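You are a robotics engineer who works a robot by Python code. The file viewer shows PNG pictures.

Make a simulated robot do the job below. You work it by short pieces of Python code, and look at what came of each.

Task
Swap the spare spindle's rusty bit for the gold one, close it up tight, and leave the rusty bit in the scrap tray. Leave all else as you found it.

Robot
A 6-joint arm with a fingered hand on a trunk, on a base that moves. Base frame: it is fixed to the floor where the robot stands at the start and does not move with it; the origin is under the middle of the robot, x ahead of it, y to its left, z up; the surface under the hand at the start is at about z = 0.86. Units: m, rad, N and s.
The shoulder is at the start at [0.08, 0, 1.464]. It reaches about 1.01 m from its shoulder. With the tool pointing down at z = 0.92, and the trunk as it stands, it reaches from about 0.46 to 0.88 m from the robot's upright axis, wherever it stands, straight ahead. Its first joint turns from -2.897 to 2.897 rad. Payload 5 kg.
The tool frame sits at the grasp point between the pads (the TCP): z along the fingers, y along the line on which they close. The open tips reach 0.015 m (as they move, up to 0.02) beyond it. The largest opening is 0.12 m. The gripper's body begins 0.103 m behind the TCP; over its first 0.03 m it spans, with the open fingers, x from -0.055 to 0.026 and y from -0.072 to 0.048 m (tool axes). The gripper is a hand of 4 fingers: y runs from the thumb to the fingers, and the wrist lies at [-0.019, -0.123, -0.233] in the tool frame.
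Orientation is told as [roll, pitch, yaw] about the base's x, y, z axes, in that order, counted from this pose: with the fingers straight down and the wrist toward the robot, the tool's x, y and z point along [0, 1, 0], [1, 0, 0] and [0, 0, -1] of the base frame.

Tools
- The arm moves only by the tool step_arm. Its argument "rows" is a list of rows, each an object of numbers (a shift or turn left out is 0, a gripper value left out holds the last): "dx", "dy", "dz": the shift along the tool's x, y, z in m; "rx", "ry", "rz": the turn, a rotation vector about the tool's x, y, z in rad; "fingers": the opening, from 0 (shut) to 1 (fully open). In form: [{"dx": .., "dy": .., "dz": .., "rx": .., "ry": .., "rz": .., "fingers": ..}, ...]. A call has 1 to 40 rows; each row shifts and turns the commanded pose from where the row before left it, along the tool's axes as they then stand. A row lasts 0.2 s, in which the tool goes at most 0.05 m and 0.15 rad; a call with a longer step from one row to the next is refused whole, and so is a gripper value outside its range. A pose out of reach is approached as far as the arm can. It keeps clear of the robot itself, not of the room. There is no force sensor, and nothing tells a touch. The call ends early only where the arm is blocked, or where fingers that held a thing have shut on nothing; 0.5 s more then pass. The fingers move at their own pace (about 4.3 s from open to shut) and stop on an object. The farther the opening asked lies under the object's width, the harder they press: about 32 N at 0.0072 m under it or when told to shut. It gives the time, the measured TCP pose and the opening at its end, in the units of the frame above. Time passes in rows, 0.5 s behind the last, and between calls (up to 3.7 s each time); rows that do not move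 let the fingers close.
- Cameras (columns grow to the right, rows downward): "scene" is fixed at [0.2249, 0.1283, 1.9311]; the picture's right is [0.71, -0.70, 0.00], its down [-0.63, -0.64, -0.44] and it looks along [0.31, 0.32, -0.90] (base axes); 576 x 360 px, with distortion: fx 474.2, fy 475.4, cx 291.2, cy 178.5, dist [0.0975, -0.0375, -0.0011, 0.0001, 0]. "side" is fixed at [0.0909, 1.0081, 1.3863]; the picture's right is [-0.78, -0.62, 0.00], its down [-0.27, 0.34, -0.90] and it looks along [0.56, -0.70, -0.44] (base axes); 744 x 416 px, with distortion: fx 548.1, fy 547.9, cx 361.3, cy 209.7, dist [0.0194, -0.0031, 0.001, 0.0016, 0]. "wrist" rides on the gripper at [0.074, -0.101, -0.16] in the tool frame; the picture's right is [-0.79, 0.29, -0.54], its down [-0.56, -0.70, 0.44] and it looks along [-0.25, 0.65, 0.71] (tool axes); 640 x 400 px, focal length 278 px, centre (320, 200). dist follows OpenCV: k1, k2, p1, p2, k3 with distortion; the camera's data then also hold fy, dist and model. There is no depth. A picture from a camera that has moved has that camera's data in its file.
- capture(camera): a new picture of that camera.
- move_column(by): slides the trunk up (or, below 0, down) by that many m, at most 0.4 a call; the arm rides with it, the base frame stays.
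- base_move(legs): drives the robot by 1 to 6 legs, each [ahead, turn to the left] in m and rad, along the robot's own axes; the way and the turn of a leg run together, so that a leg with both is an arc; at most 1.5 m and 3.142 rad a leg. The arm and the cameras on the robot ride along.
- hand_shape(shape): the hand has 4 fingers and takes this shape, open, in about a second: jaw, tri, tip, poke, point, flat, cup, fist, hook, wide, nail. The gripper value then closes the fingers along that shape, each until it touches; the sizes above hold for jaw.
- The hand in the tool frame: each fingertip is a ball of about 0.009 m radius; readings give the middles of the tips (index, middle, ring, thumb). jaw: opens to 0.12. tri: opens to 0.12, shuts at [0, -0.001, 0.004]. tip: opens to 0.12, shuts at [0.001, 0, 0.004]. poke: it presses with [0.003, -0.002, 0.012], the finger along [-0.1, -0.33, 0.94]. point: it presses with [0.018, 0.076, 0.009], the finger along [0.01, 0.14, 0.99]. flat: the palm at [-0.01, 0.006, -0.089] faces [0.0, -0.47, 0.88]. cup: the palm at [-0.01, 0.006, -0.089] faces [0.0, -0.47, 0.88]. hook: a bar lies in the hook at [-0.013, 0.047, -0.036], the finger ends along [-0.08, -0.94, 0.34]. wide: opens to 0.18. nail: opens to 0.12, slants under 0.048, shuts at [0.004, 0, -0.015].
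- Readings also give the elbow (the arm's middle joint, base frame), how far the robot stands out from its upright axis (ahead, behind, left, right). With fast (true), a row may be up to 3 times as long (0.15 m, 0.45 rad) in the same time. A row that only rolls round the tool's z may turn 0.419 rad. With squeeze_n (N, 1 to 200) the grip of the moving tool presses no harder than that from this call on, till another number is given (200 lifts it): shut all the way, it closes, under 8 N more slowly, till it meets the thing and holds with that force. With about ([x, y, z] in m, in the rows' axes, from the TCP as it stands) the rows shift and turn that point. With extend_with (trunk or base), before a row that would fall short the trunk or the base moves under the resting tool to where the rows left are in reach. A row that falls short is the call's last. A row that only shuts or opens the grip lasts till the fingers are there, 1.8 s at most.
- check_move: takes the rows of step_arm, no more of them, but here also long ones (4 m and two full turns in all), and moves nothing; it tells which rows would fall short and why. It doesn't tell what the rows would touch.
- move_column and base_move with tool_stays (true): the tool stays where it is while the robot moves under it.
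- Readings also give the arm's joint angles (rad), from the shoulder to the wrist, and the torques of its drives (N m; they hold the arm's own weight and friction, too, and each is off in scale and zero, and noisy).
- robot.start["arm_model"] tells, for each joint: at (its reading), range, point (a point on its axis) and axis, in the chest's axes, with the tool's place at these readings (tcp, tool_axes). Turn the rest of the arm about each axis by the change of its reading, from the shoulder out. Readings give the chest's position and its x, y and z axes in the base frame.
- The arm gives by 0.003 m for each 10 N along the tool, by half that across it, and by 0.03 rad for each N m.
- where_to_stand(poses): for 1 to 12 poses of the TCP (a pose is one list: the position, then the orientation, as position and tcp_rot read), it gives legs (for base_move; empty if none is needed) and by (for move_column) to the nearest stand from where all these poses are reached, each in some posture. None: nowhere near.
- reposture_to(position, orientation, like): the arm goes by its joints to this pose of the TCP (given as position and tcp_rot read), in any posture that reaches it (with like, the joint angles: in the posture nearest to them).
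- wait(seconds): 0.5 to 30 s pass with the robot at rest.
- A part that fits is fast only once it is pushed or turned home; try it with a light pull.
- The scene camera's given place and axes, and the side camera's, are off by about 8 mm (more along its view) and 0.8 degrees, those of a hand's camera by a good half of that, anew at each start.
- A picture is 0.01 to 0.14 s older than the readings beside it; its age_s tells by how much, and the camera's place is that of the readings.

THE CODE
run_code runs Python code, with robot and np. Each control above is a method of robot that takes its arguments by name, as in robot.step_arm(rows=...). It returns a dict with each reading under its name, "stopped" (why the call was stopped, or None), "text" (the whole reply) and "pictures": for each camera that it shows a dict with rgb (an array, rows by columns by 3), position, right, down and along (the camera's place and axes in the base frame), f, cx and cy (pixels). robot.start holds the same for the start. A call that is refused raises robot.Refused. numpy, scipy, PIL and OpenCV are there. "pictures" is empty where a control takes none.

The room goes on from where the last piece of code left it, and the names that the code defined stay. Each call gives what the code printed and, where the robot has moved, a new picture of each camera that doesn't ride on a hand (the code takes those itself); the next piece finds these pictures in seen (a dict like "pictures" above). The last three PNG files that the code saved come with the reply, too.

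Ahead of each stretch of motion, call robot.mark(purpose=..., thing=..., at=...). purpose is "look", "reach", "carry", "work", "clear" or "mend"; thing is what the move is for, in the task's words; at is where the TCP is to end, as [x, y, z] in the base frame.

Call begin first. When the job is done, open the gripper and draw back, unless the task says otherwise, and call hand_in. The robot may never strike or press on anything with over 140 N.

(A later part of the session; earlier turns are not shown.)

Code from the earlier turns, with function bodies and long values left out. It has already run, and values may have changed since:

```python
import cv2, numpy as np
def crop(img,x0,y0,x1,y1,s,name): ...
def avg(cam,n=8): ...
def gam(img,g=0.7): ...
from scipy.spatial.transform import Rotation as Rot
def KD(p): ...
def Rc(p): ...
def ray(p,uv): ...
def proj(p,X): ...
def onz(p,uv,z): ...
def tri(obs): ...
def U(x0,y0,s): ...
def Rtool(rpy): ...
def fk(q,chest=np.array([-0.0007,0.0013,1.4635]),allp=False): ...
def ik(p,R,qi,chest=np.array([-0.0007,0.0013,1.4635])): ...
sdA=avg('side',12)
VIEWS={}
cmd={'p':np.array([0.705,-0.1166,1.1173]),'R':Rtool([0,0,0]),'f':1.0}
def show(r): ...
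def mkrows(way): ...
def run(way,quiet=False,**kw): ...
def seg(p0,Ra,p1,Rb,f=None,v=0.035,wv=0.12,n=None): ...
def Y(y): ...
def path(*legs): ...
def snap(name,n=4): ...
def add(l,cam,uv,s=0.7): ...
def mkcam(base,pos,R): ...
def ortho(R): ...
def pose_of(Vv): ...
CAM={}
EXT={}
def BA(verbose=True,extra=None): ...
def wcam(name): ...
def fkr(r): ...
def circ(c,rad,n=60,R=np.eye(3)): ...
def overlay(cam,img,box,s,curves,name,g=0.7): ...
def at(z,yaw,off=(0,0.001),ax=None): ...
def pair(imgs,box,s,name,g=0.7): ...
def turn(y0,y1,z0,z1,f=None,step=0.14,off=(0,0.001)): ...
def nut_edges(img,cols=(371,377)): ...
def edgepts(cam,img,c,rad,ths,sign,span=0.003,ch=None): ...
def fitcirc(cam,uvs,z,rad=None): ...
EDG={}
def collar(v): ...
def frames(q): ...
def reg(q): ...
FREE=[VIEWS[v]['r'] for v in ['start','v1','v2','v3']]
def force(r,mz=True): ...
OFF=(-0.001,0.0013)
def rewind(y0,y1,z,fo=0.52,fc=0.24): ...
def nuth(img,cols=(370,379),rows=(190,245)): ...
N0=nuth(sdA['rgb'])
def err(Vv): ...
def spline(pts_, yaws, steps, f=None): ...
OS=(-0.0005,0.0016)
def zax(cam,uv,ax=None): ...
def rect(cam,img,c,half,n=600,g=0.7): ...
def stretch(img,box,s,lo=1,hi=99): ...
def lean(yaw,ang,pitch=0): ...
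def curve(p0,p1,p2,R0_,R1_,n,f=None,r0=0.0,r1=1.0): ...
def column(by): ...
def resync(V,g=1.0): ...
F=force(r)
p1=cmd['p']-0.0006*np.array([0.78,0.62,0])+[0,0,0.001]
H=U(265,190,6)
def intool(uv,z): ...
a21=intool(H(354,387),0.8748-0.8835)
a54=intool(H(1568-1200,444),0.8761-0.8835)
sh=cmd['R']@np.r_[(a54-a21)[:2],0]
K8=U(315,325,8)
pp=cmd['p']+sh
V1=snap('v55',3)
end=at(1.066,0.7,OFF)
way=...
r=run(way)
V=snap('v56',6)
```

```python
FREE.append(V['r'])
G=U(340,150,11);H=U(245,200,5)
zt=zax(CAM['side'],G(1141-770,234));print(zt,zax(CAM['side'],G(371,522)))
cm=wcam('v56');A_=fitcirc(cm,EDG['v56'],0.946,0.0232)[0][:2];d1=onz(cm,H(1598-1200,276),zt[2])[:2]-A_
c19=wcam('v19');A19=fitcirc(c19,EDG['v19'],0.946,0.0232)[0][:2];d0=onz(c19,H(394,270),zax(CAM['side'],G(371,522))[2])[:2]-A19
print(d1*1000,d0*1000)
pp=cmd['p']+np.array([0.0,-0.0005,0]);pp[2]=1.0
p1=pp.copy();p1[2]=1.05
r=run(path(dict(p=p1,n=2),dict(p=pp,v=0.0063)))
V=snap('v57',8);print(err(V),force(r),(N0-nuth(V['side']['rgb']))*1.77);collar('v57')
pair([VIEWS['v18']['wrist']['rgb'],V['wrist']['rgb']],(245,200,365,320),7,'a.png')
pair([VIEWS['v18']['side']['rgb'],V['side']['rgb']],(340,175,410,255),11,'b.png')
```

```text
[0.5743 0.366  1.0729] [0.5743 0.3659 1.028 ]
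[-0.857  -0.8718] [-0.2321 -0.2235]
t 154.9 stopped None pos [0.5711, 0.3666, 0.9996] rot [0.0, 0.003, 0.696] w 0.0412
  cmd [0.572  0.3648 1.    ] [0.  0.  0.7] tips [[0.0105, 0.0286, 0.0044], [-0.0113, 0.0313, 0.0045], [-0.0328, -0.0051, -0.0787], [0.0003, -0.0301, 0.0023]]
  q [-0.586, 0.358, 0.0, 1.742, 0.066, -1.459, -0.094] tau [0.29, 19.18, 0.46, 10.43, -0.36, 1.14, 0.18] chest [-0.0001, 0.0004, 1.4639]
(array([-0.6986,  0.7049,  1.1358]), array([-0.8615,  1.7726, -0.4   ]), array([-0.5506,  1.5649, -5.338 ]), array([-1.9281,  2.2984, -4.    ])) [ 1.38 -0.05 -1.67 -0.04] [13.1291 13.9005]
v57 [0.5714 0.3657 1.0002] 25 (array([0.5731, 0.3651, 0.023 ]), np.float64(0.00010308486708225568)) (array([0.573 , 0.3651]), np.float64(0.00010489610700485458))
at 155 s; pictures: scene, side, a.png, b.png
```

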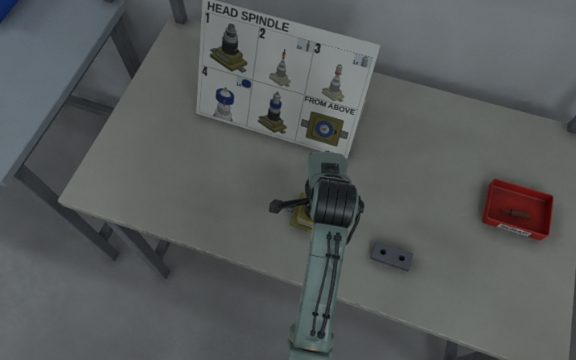

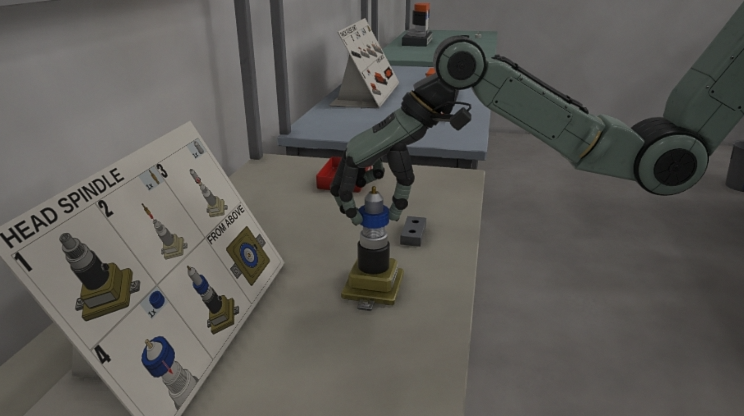

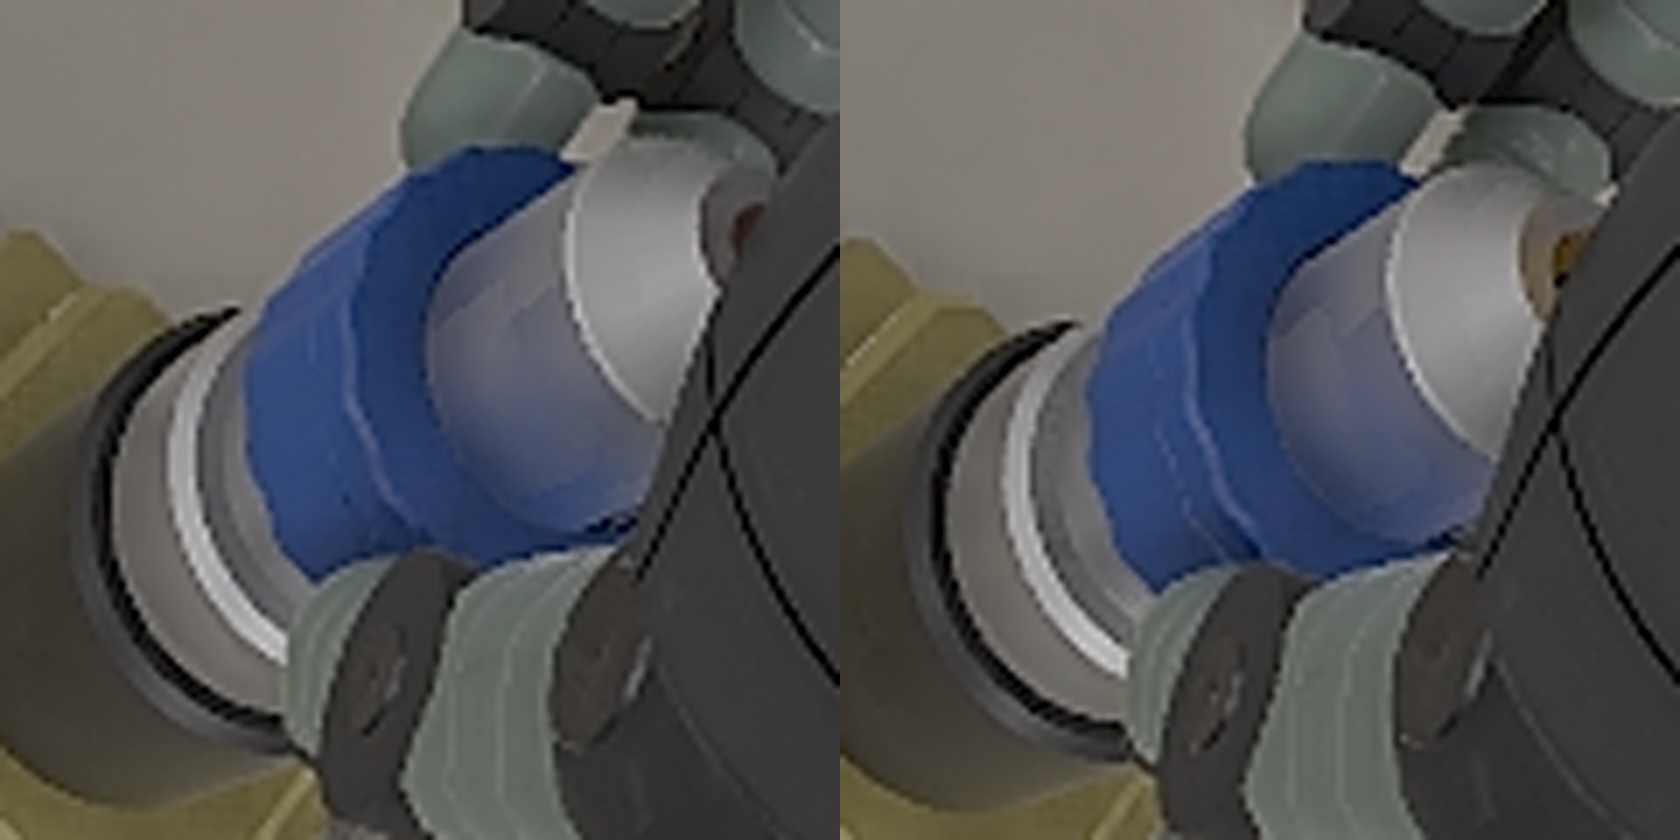

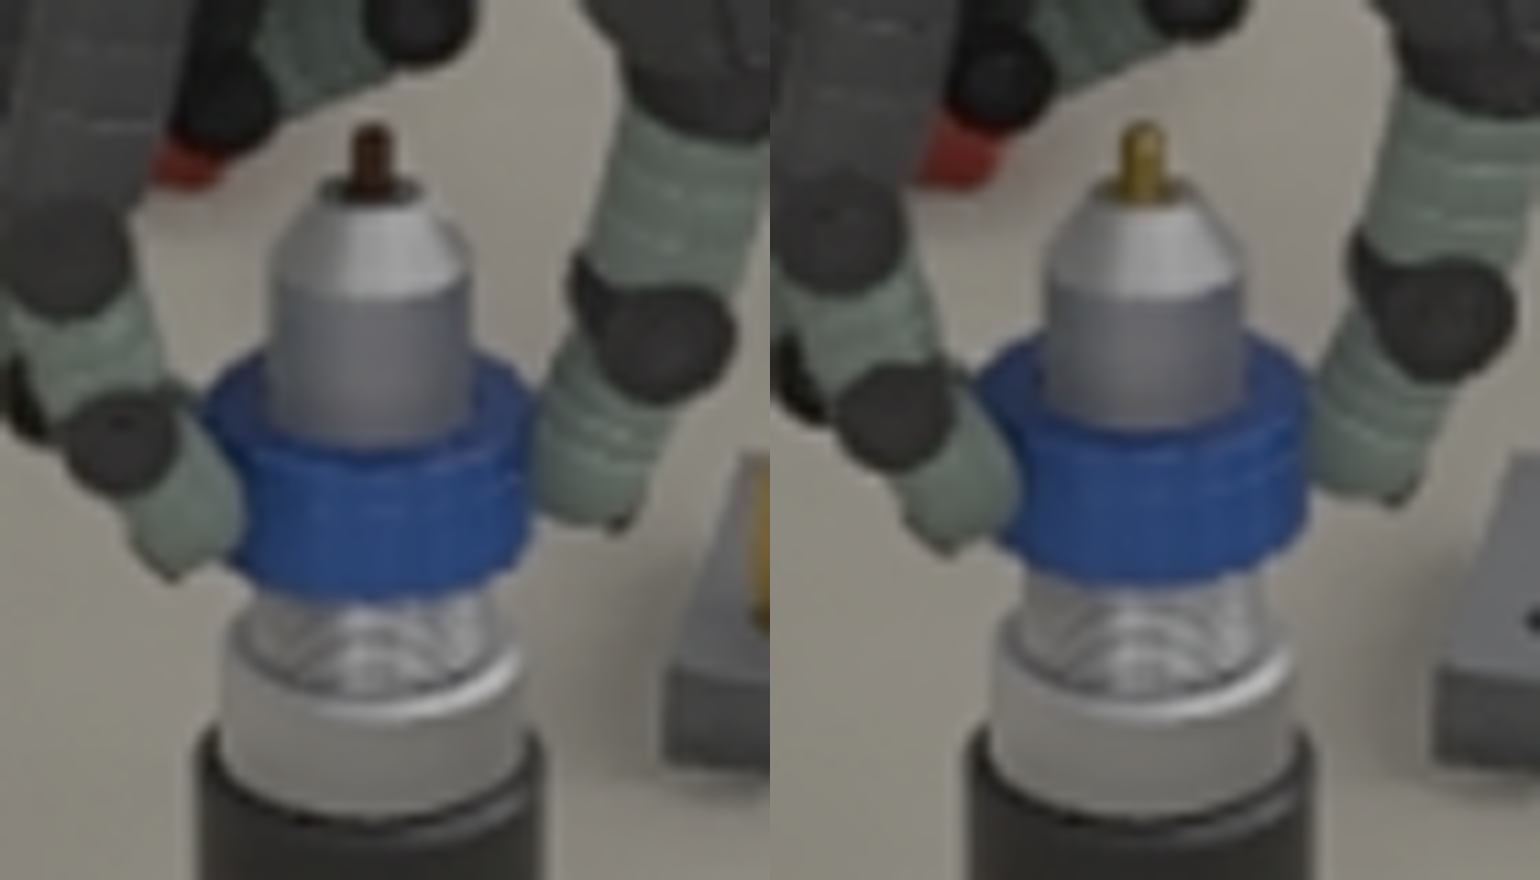

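```python
cmd['p']=cmd['p']+np.array([-0.0003,0.0008,0.0002]);cmd['R']=Rot.from_rotvec([0,0,-0.004]).as_matrix()@cmd['R']
OFF=(-0.0012,0.0014)
r=run(path(dict(p=at(0.992,0.7,OFF),yaw=0.7,n=3)))
V=snap('v58',8);print(err(V),force(r),(N0-nuth(V['side']['rgb']))*1.77);collar('v58')
pair([VIEWS['v15']['wrist']['rgb'],V['wrist']['rgb']],(245,200,365,320),6,'a.png')
pair([VIEWS['v15']['side']['rgb'],V['side']['rgb']],(340,175,410,255),10,'b.png')
```

```text
t 155.8 stopped None pos [0.5701, 0.3668, 0.9935] rot [0.0, 0.002, 0.708] w 0.0412
  cmd [0.5718 0.3654 0.992 ] [0.  0.  0.7] tips [[0.0115, 0.0286, 0.0049], [-0.0113, 0.0313, 0.0045], [-0.0328, -0.0051, -0.0787], [0.0003, -0.0301, 0.0023]]
  q [-0.585, 0.351, 0.0, 1.73, 0.075, -1.438, -0.106] tau [1.33, 18.47, 0.56, 10.92, -0.79, 0.98, 0.05] chest [-0.0002, 0.0002, 1.464]
(array([-0.9745,  1.2829,  2.3013]), array([-1.6562,  1.3841,  1.5   ]), array([2.1301, 0.0063, 6.4329]), array([-1.2945,  1.5245,  8.    ])) [ 1.36 -2.34 -1.08  0.01] [5.0321 5.7782]
v58 [0.5709 0.3663 0.9933] 25 (array([0.5736, 0.3648, 0.0232]), np.float64(9.481573232186937e-05)) (array([0.5732, 0.3649]), np.float64(0.00010683507912754604))
at 156 s; pictures: scene, side, a.png, b.png
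```

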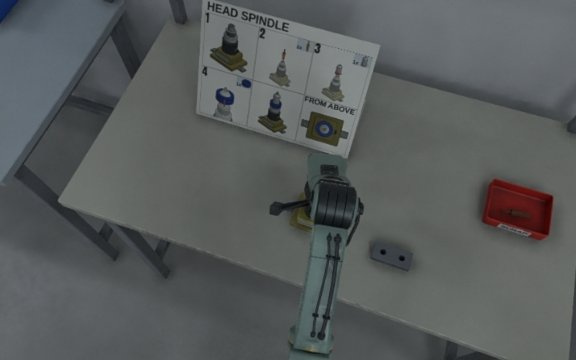

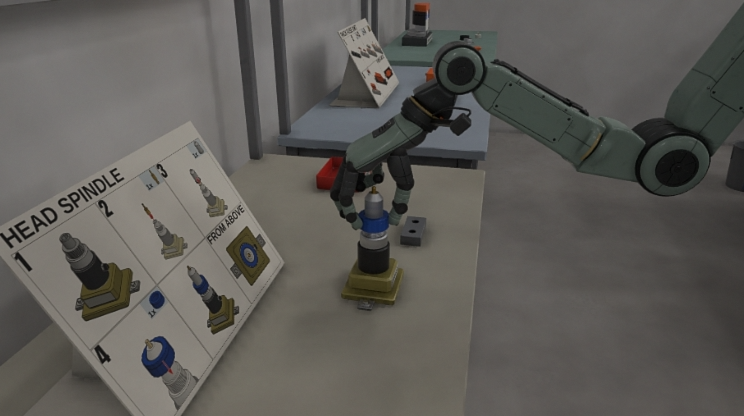

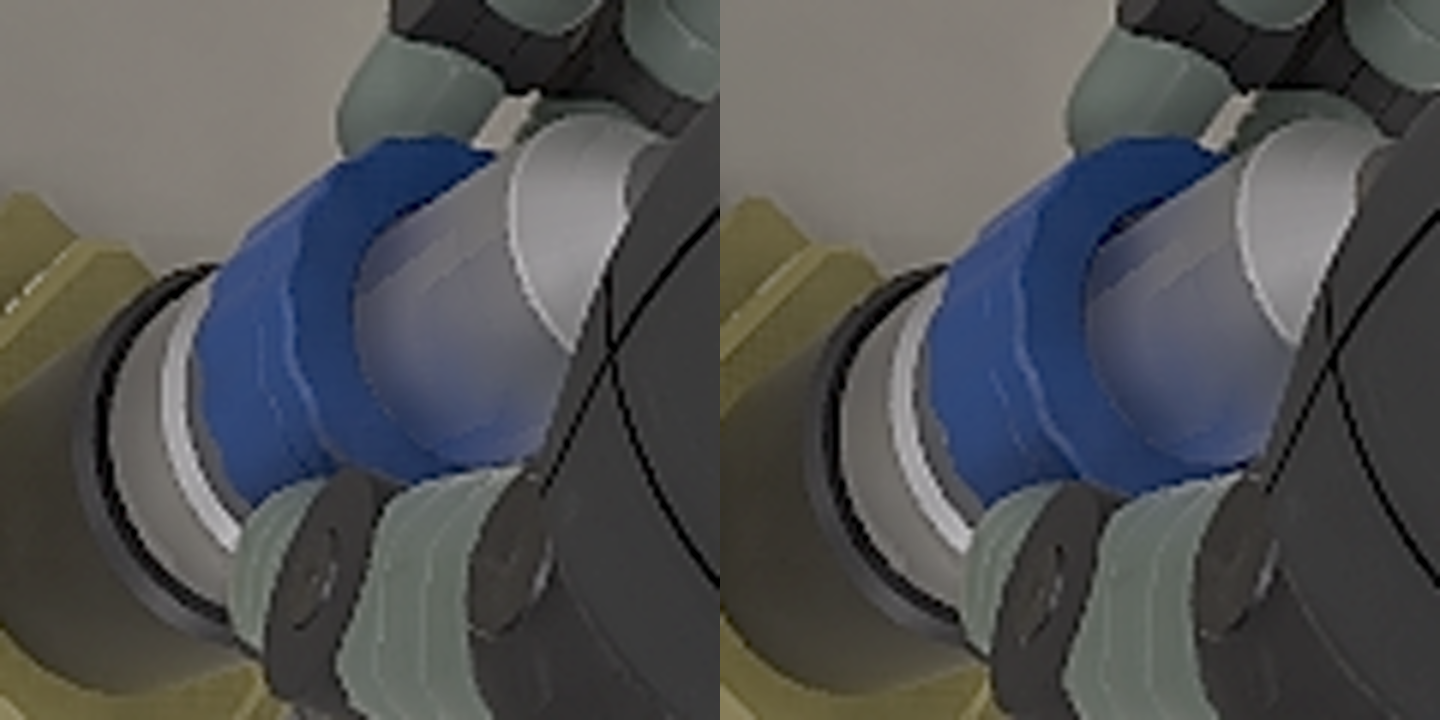

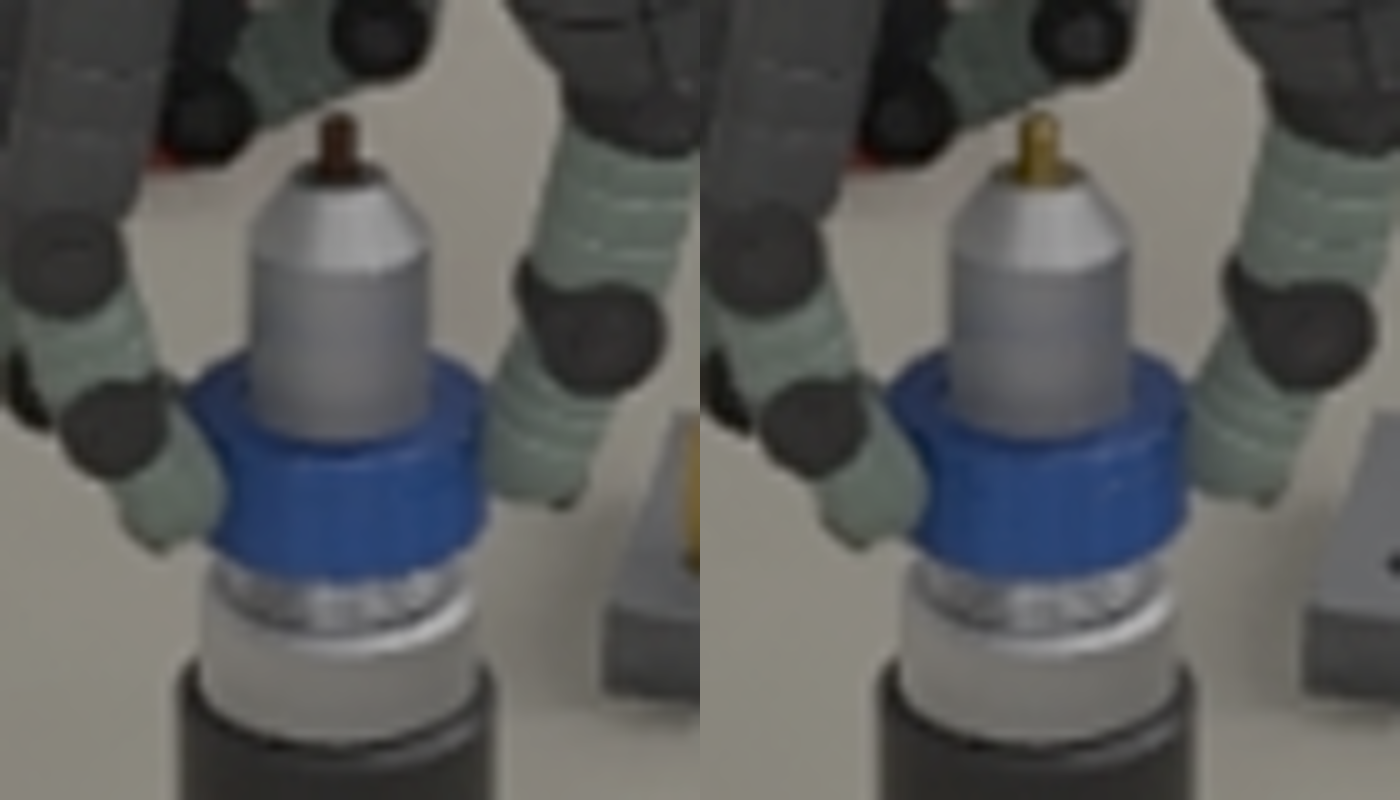

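```python
O2=(-0.0019,0.0012)
robot.mark(purpose='work',thing="spindle's blue nut",at=at(0.9905,-0.8,O2).round(4).tolist())
r=run(turn(0.7,0.55,0.992,0.9912,off=O2,step=0.075)+turn(0.55,-0.8,0.9912,0.9905,off=O2,step=0.148))
V=snap('v59',8);print(err(V),force(r));collar('v59')
pair([VIEWS['v17']['wrist']['rgb'],V['wrist']['rgb']],(245,200,365,320),6,'a.png')
pair([VIEWS['v17']['side']['rgb'],V['side']['rgb']],(340,175,410,255),10,'b.png')
for v in ['v3','v7','v17','v59']: print(v,(nuth(sdA['rgb'],(362,367))-nuth(VIEWS[v]['side']['rgb'],(362,367)))*1.77)
```

```text
t 158.6 stopped None pos [0.5752, 0.3696, 0.9928] rot [0.01, -0.006, -0.797] w 0.0412
  cmd [0.5741 0.3676 0.9905] [ 0.   0.  -0.8] tips [[0.0103, 0.028, 0.0051], [-0.0113, 0.0313, 0.0045], [-0.0328, -0.0051, -0.0787], [-0.001, -0.0302, 0.0035]]
  q [-0.845, 0.588, 0.0, 1.33, -0.688, -1.878, 1.415] tau [0.77, 20.39, 0.43, 8.68, -1.49, -1.31, 0.02] chest [0.0011, 0.0011, 1.4642]
(array([0.4894, 1.0841, 3.2823]), array([1.0731, 2.0154, 2.3   ]), array([  3.7122, -11.6348,   4.3666]), array([  2.68  , -11.3497,   3.03  ])) [-3.33 -3.71 -1.44 -0.07]
v59 [0.5746 0.3686 0.9924] 25 (array([0.5733, 0.3657, 0.0234]), np.float64(0.00010618002026292966)) (array([0.5733, 0.3663]), np.float64(0.00013043568398989313))
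v3 [-0.988   0.1404]
v7 [-0.1363  1.1692]
v17 [6.0762 6.4809]
v59 [5.5726 6.0508]
at 159 s; pictures: scene, side, a.png, b.png
```

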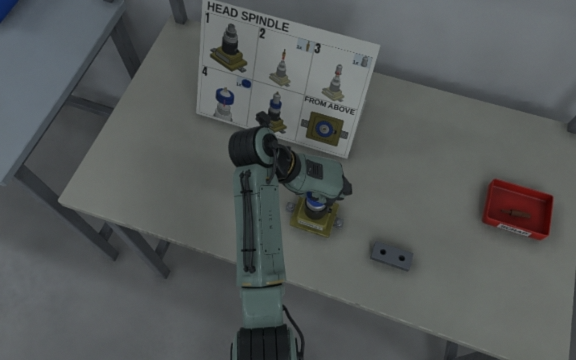

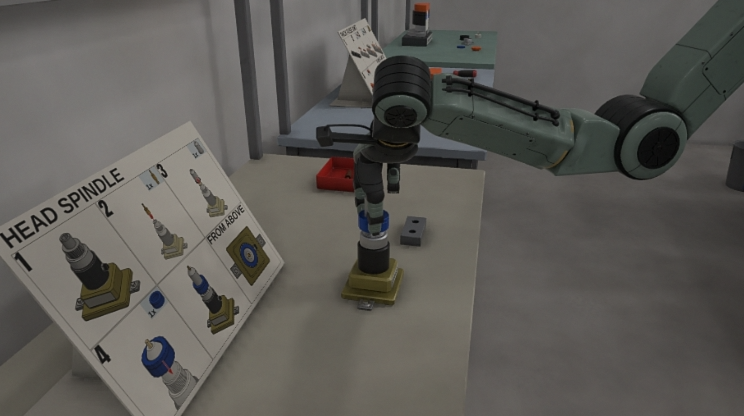

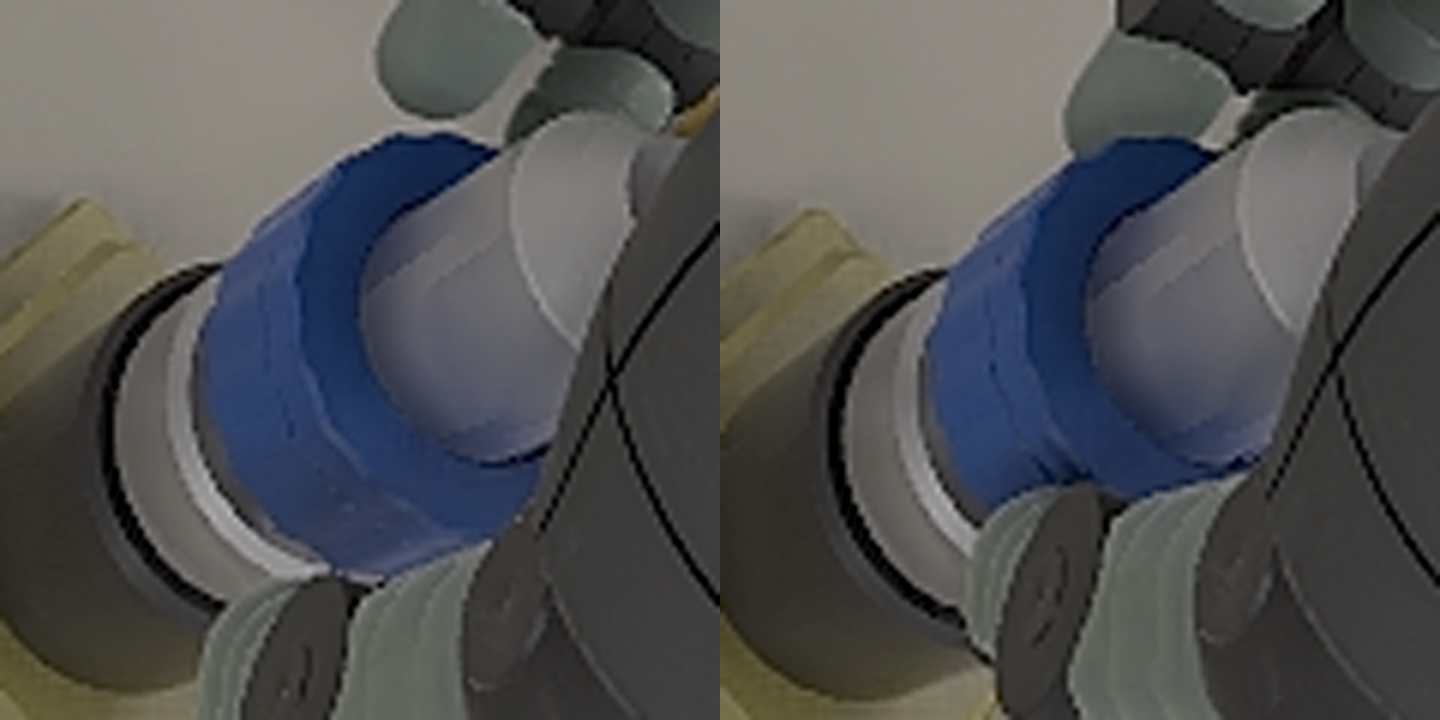

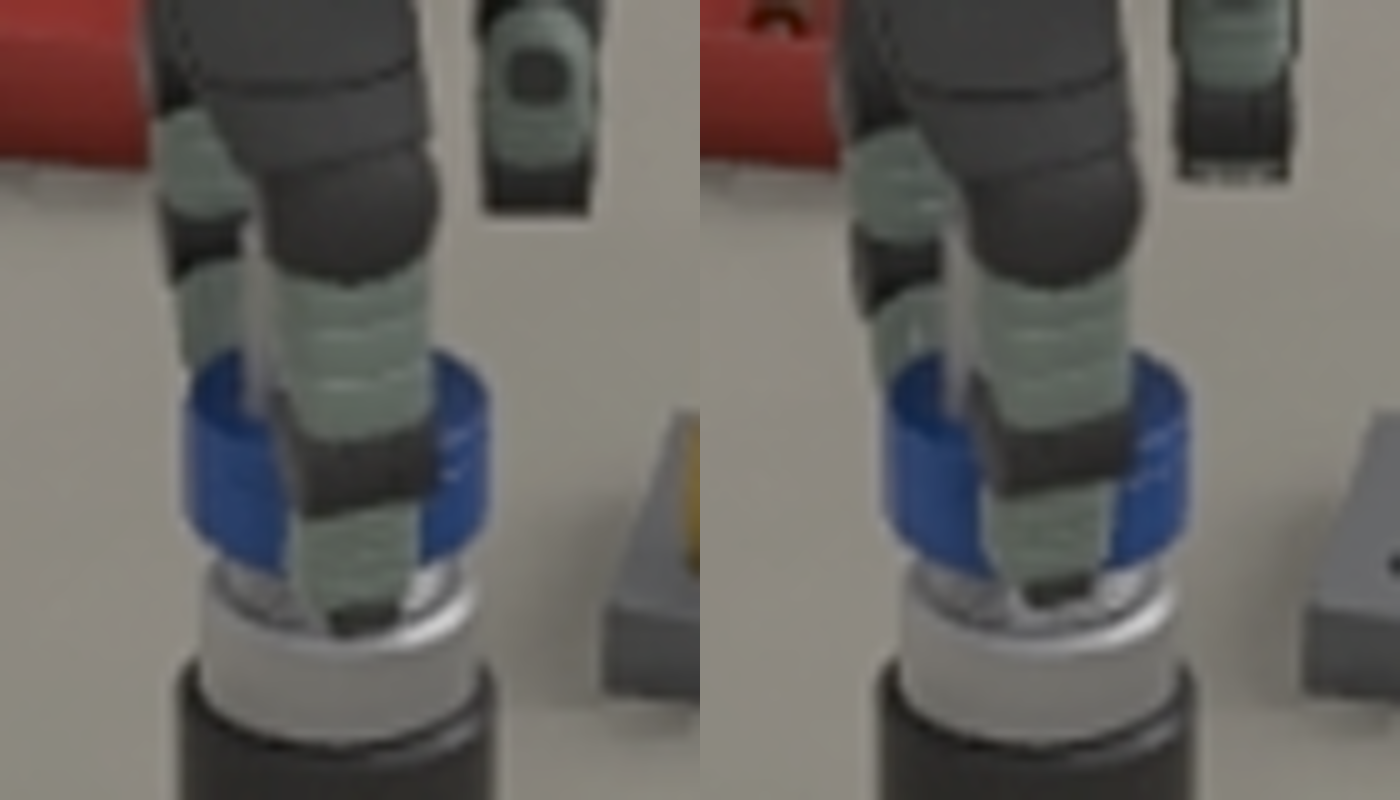

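```python
OFF=(-0.001,0.0013)
robot.mark(purpose='work',thing="spindle's blue nut",at=at(0.9915,2.3,OFF).round(4).tolist())
r=run(rewind(-0.8,2.3,0.9915,fc=None))
V=snap('v60',6);print(err(V),force(r));collar('v60')
def axtool(v):
    cm=wcam(v);A_=fitcirc(cm,EDG[v],0.946,0.0232)[0][:2];p,R=pose_of(VIEWS[v]);return (R.T@(np.r_[A_,p[2]-0.004]-p))[:2]*1000
for v in ['v4','v5','v6','v7','v8','v9','v10','v11','v12','v13','v14','v15','v16','v17','v18','v58','v59','v60']: print(v,axtool(v).round(1),(pose_of(VIEWS[v])[1].T@force(VIEWS[v]['r'])[:3]).round(1))
```

```text
t 162.9 stopped None pos [0.5722, 0.3623, 0.9928] rot [0.001, -0.003, 2.306] w 0.0627
  cmd [0.5737 0.3638 0.9915] [0.  0.  2.3] tips [[0.0108, 0.0418, 0.0054], [-0.0114, 0.0409, 0.0055], [-0.0325, -0.0076, -0.0657], [-0.0004, -0.0424, 0.0027]]
  q [-0.449, 0.78, 0.0, 0.974, 0.656, -1.89, -1.686] tau [-0.2, 26.61, 0.57, 9.75, 1.18, -0.48, 0.17] chest [0.0, -0.0006, 1.4642]
(array([-1.198 , -0.9937,  1.371 ]), array([-1.5205, -1.4643,  1.3   ]), array([0.5961, 3.2839, 4.9087]), array([1.5626, 2.7492, 6.0015])) [0.21 0.39 0.4  0.03]
v60 [0.5728 0.3629 0.9924] 25 (array([0.5742, 0.3649, 0.0234]), np.float64(9.49461732824804e-05)) (array([0.5741, 0.3643]), np.float64(0.0001191011124412284))
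v4 [0.4 1.6] [ 0.4 -1.  -0.8]
v5 [-1.5  0.7] [-0.5  4.4 -2.9]
v6 [0.2 0.6] [-4.6  4.2 -3.2]
v7 [0.2 1.8] [ 0.5 -3.3 -0.2]
v8 [0.4 0.6] [ 0.9  3.6 -7.7]
v9 [-0.6  1.1] [ 3.   1.6 -5.5]
v10 [-0.3  0.7] [ 0.9  2.1 -7. ]
v11 [-0.8  0.7] [ 0.3 -1.1 -7.8]
v12 [-0.3  0.7] [-2.7  0.6 -9.8]
v13 [-1.2  0.1] [-0.8  1.4 -6.4]
v14 [-0.4  0.1] [-4.4  0.1 -7.2]
v15 [-2.   0.7] [-2.7  0.7 -3.6]
v16 [-1.7  0.6] [-5.8 -0.5 -5.2]
v17 [-2.  1.] [-0.3  0.3  0.5]
v18 [-0.4  0.7] [-1.3  0.6  0.5]
v58 [-2.9  1.1] [-2.7 -0.5  1.1]
v59 [-2.9  1. ] [-5.   0.3  1.4]
v60 [-2.2  0.4] [-0.4  0.1 -0.4]
at 163 s; pictures: scene, side
```

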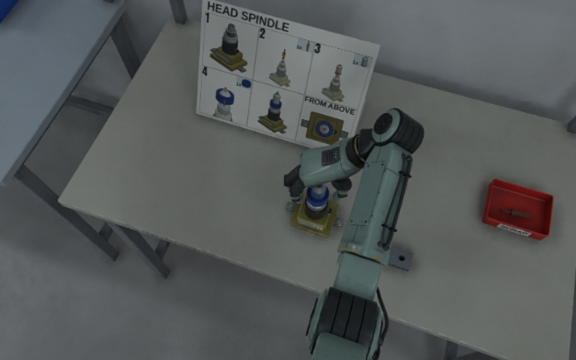

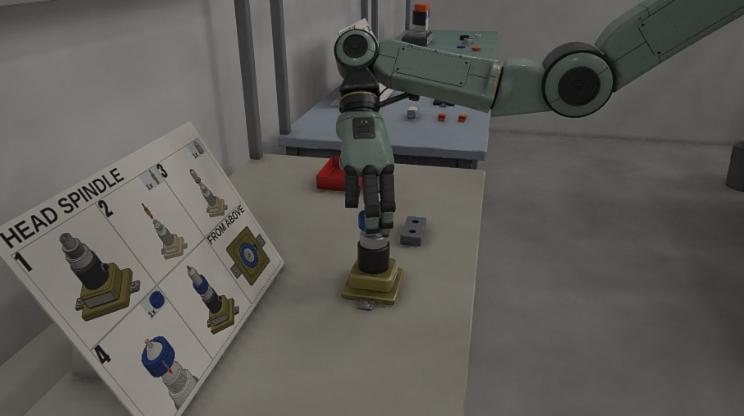

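```python
FREE.append(V['r']);resync(V,0.9)
AX=np.array([0.5735,0.3653]);OFF=(-0.0005,0.001)
zn=0.9915
def stroke_down(name,zn,first=False):
    pp=at(zn,2.3,OFF)
    robot.mark(purpose='work',thing="spindle's blue nut",at=at(zn-0.001,-0.8,OFF).round(4).tolist())
    way=([(pp,Y(2.3),0.45),(pp,Y(2.3),0.24)] if first else rewind(-0.8,2.3,zn))+turn(2.3,-0.8,zn,zn-0.0012,off=OFF,step=0.148)
    r=run(way,quiet=True)
    V=snap(name,8);collar(name)
    print([e.round(1) for e in err(V)],force(r),axtool(name).round(1),'h',(nuth(sdA['rgb'],(362,367))-nuth(V['side']['rgb'],(362,367)))*1.77,r['width'])
    return r,V
r,V=stroke_down('v61',0.9915,True)
if np.linalg.norm(force(r)[:3])<9: r,V=stroke_down('v62',0.9905)
pair([VIEWS['v59']['wrist']['rgb'],V['wrist']['rgb']],(245,200,365,320),6,'a.png')
pair([VIEWS['v59']['side']['rgb'],V['side']['rgb']],(340,175,410,255),9,'b.png')
```

```text
v61 [0.5735 0.366  0.9894] 25 (array([0.5736, 0.3658, 0.0233]), np.float64(0.00010718347740228005)) (array([0.5736, 0.3663]), np.float64(0.00012396400355481192))
[array([ 0.8, -0.7, -1.9]), array([ 0.3, -0.3, -0.9]), array([  0.2, -10.3,   0.6]), array([ 2.7, -9.9,  1. ])] [ 1.64  1.29 -1.3  -0.02] [-0.1  0.1] h [4.0198 4.929 ] 0.0407
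v62 [0.5737 0.366  0.9885] 25 (array([0.5738, 0.3658, 0.0233]), np.float64(0.00011138296170877663)) (array([0.5737, 0.3664]), np.float64(0.00013045792639402885))
[array([ 1. , -0.7, -1.8]), array([ 0.6, -0.5, -0.5]), array([ -0.7, -10. ,   1. ]), array([ -0.9, -10.6,   1. ])] [ 3.22  2.17 -2.4  -0.09] [0. 0.] h [2.912  3.6329] 0.0408
at 179 s; pictures: scene, side, a.png, b.png
```

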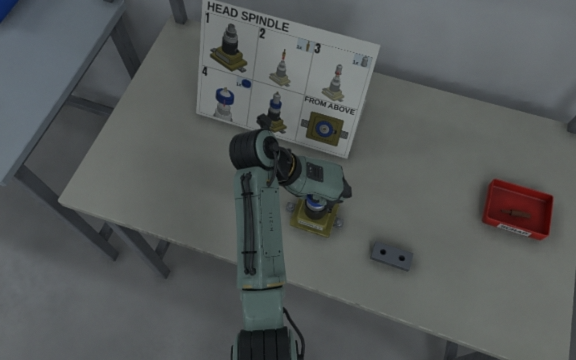

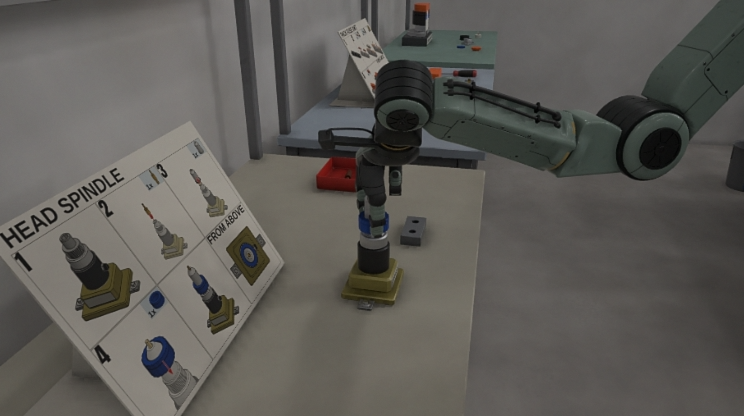

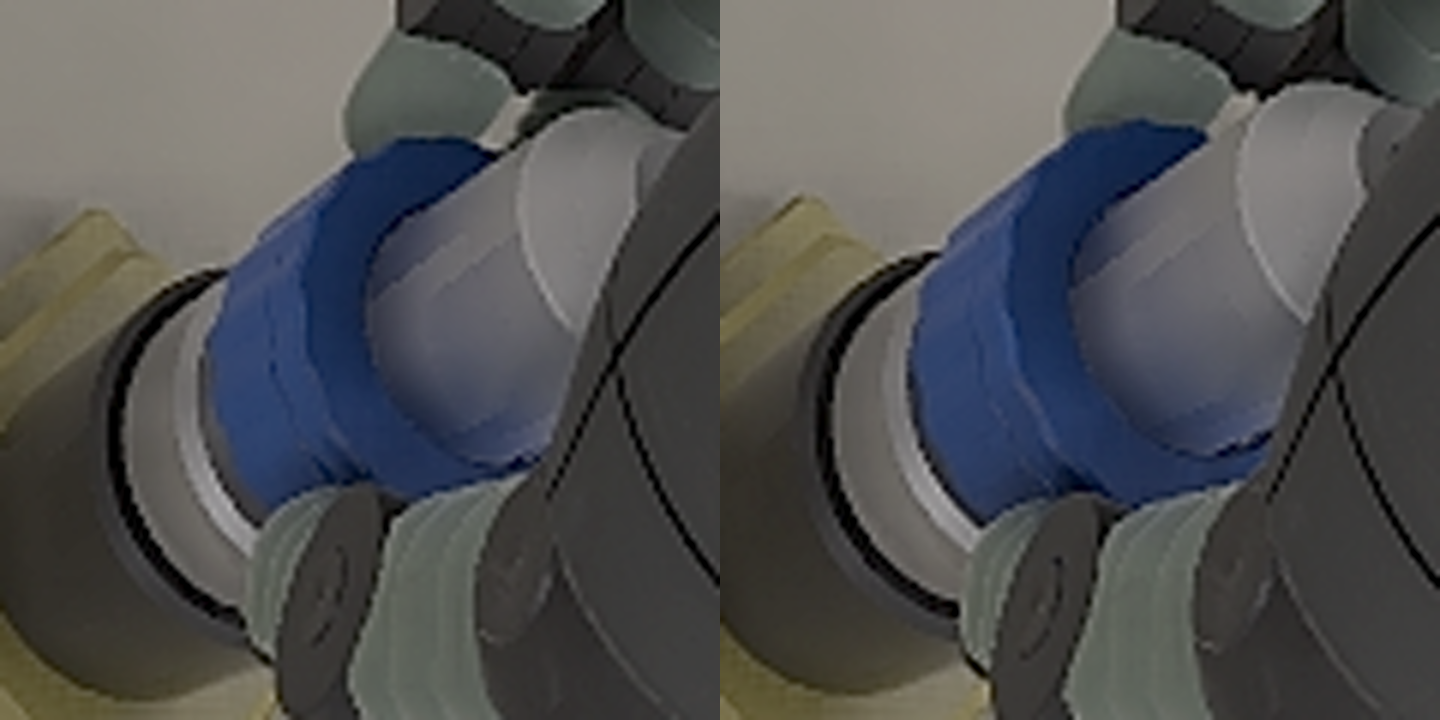

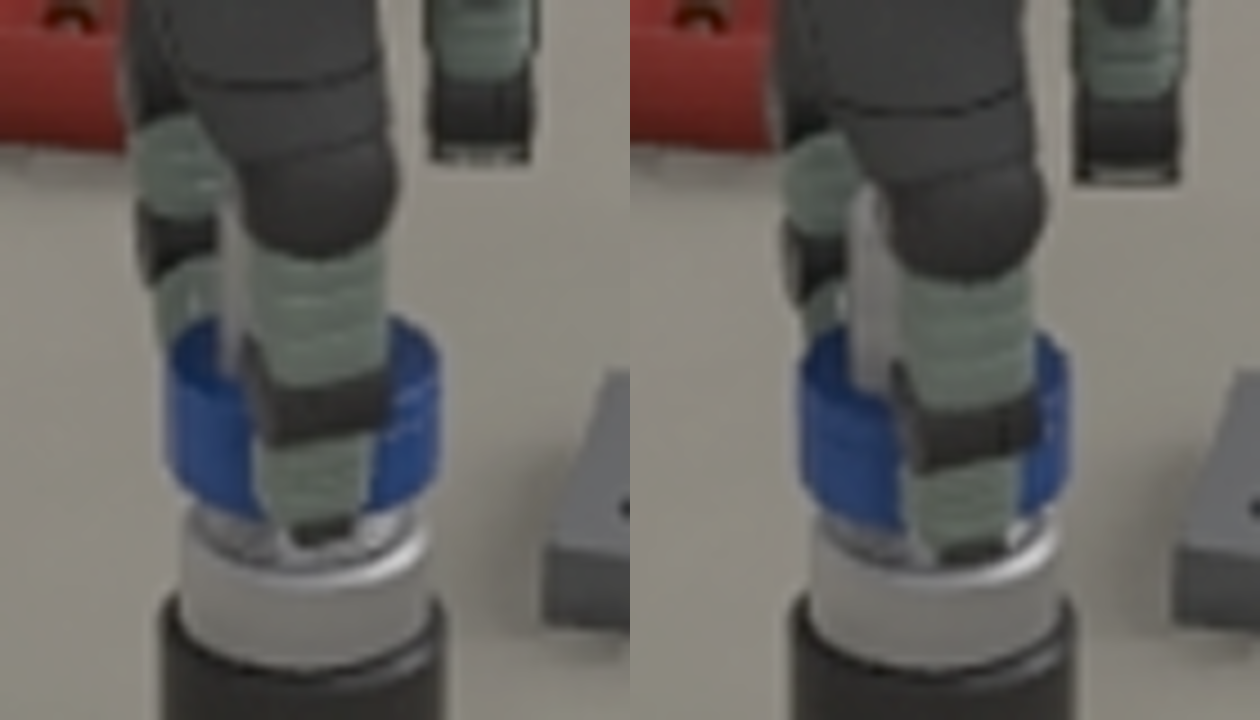

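```python
cmd['p']=cmd['p']+np.array([0.0005,-0.0001,-0.0007]);cmd['R']=Rot.from_rotvec([0,-0.003,0]).as_matrix()@cmd['R']
def rewind(y0,y1,z,fo=0.52,fc=0.24):
    way=[(cmd['p'].copy(),cmd['R'],fo)]
    sg=np.sign(y1-y0);ya=y0+sg*0.12;yb=y1-sg*0.16
    pc=np.r_[AX,z]
    way.append((pc,Y(ya),None))
    n=int(np.ceil(abs(yb-ya)/0.29))
    way+=[(pc,Y(ya+(yb-ya)*k/n),None) for k in range(1,n+1)]
    way+=[(at(z,y1,OFF),Y(y1-sg*0.04),None),(at(z,y1,OFF),Y(y1),None)]
    if fc is not None: way.append((at(z,y1,OFF),Y(y1),fc))
    return way
r,V=stroke_down('v63',0.9895)
if np.linalg.norm(force(r)[:3])<9: r,V=stroke_down('v64',0.9885)
pair([VIEWS['v7']['wrist']['rgb'],V['wrist']['rgb']],(245,200,365,320),6,'a.png')
pair([VIEWS['v7']['side']['rgb'],V['side']['rgb']],(340,175,410,255),9,'b.png')
```

```text
v63 [0.5738 0.3656 0.9868] 25 (array([0.5737, 0.3658, 0.0233]), np.float64(0.00013564106415928247)) (array([0.5737, 0.3663]), np.float64(0.00015019302310781757))
[array([ 1.6, -0.5, -1.9]), array([ 0.4, -1.9, -2.5]), array([-0.2, -5.6, -2.9]), array([-0.1, -5.7, -2. ])] [ 3.52  1.8   0.38 -0.06] [ 0.1 -0.3] h [1.4173 2.8249] 0.0408
v64 [0.5737 0.3667 0.9852] 25 (array([0.5736, 0.3665, 0.0231]), np.float64(9.163156471516397e-05)) (array([0.5736, 0.3668]), np.float64(9.922278999125912e-05))
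[array([ 1.6,  0. , -2.5]), array([ 0. ,  0.8, -3.8]), array([ 2.9, -2.9, -2.1]), array([ 3.5, -3.6, -1. ])] [ 6.53  1.51 -2.81  0.05] [-0.3  0.1] h [0.8369 1.8434] 0.0415
at 199 s; pictures: scene, side, a.png, b.png
```

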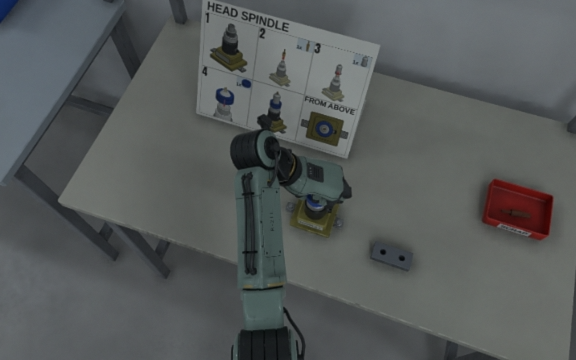

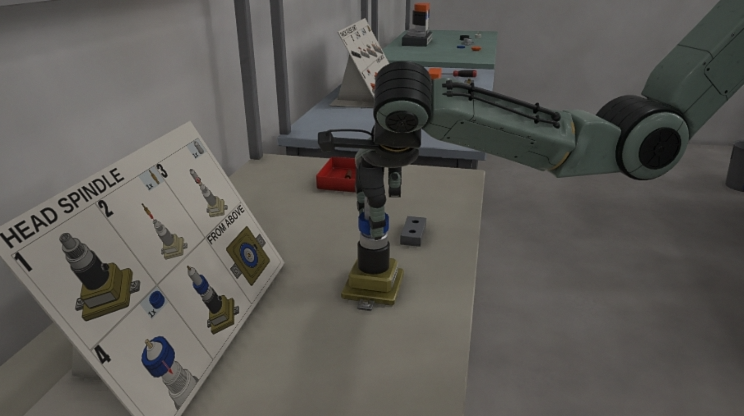

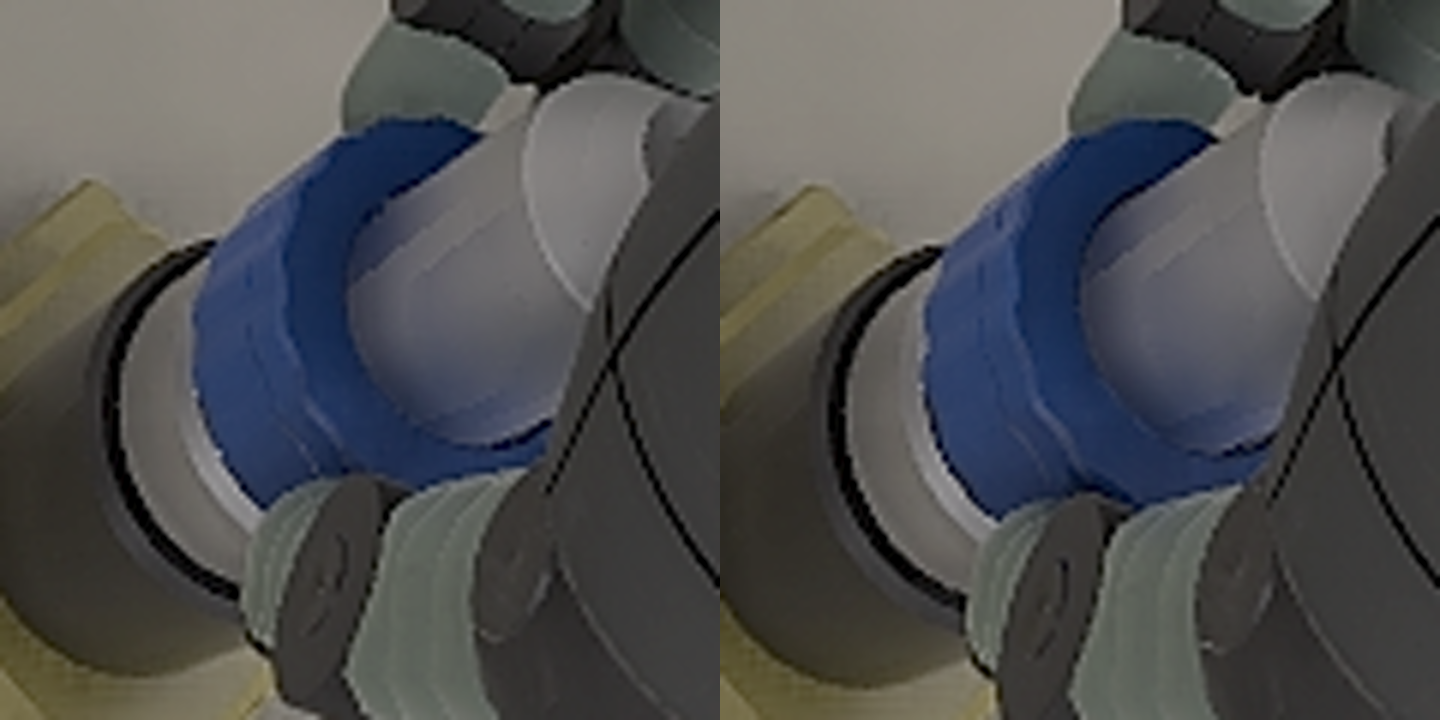

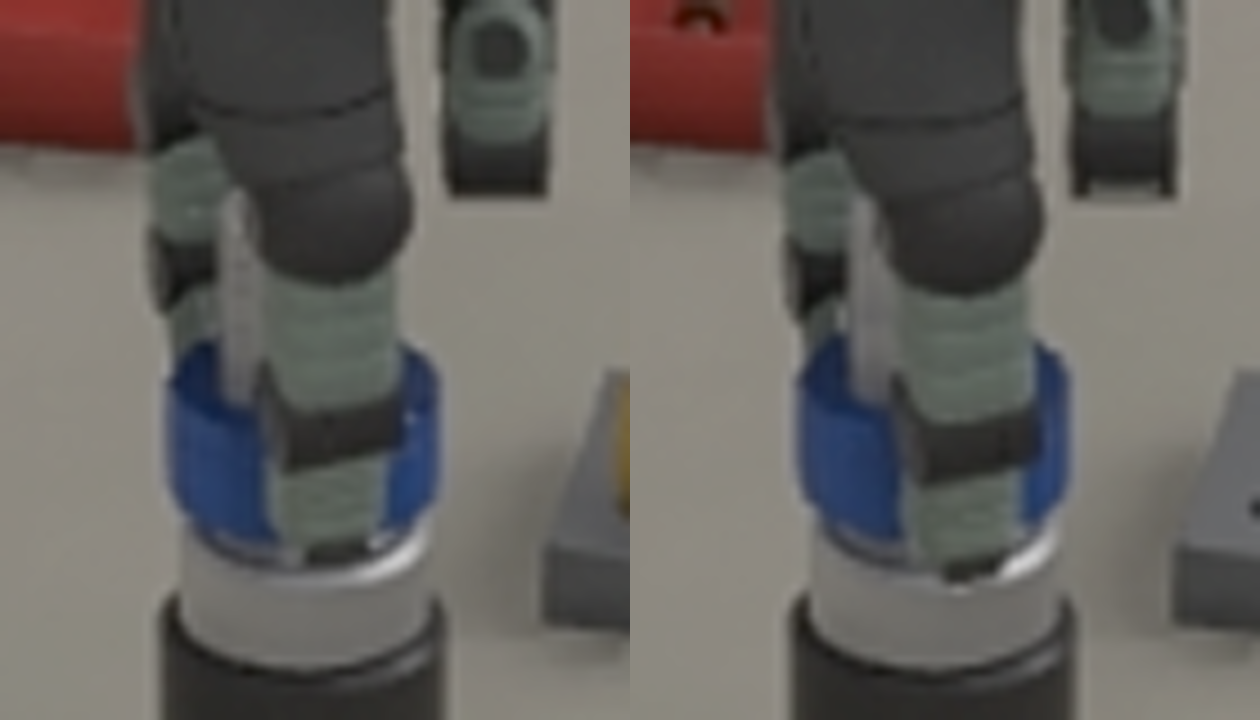

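```python
cmd['p']=cmd['p']+np.array([0.0015,0.0003,-0.0025])
robot.mark(purpose='work',thing="spindle's blue nut",at=at(0.9878,2.3,OFF).round(4).tolist())
r=run(rewind(-0.8,2.3,0.9878,fc=None),quiet=True)
V=snap('v65',6);collar('v65');print([e.round(1) for e in err(V)],force(r),axtool('v65'))
resync(V,0.7)
r,V=stroke_down('v66',0.9878,True)
pair([VIEWS['v4']['wrist']['rgb'],V['wrist']['rgb']],(245,200,365,320),6,'a.png')
pair([VIEWS['v4']['side']['rgb'],V['side']['rgb']],(340,175,410,255),9,'b.png')
```

```text
v65 [0.5753 0.3641 0.9873] 25 (array([0.5736, 0.3655, 0.0233]), np.float64(0.00010715575328057239)) (array([0.5736, 0.365 ]), np.float64(0.00012231996600870678))
[array([ 1.6, -0. , -0.8]), array([ 3. , -0.4, -0.7]), array([ 3.1, -0.7,  6.6]), array([ 0.7, -0.7,  6. ])] [ 0.07 -0.48  0.45  0.01] [0.3958 2.1799]
v66 [0.5735 0.3664 0.9858] 25 (array([0.5736, 0.3666, 0.023 ]), np.float64(7.254129587716097e-05)) (array([0.5736, 0.3667]), np.float64(7.535579408349492e-05))
[array([ 0.4, -0.8, -1.1]), array([ 0.7,  0.9, -1.2]), array([-0.1,  1.9, -5.2]), array([ 0.1,  4.2, -7. ])] [ 1.03 -1.7  -1.4  -0.02] [-0.   0.2] h [-0.0134  0.8141] 0.042
at 208 s; pictures: scene, side, a.png, b.png
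```

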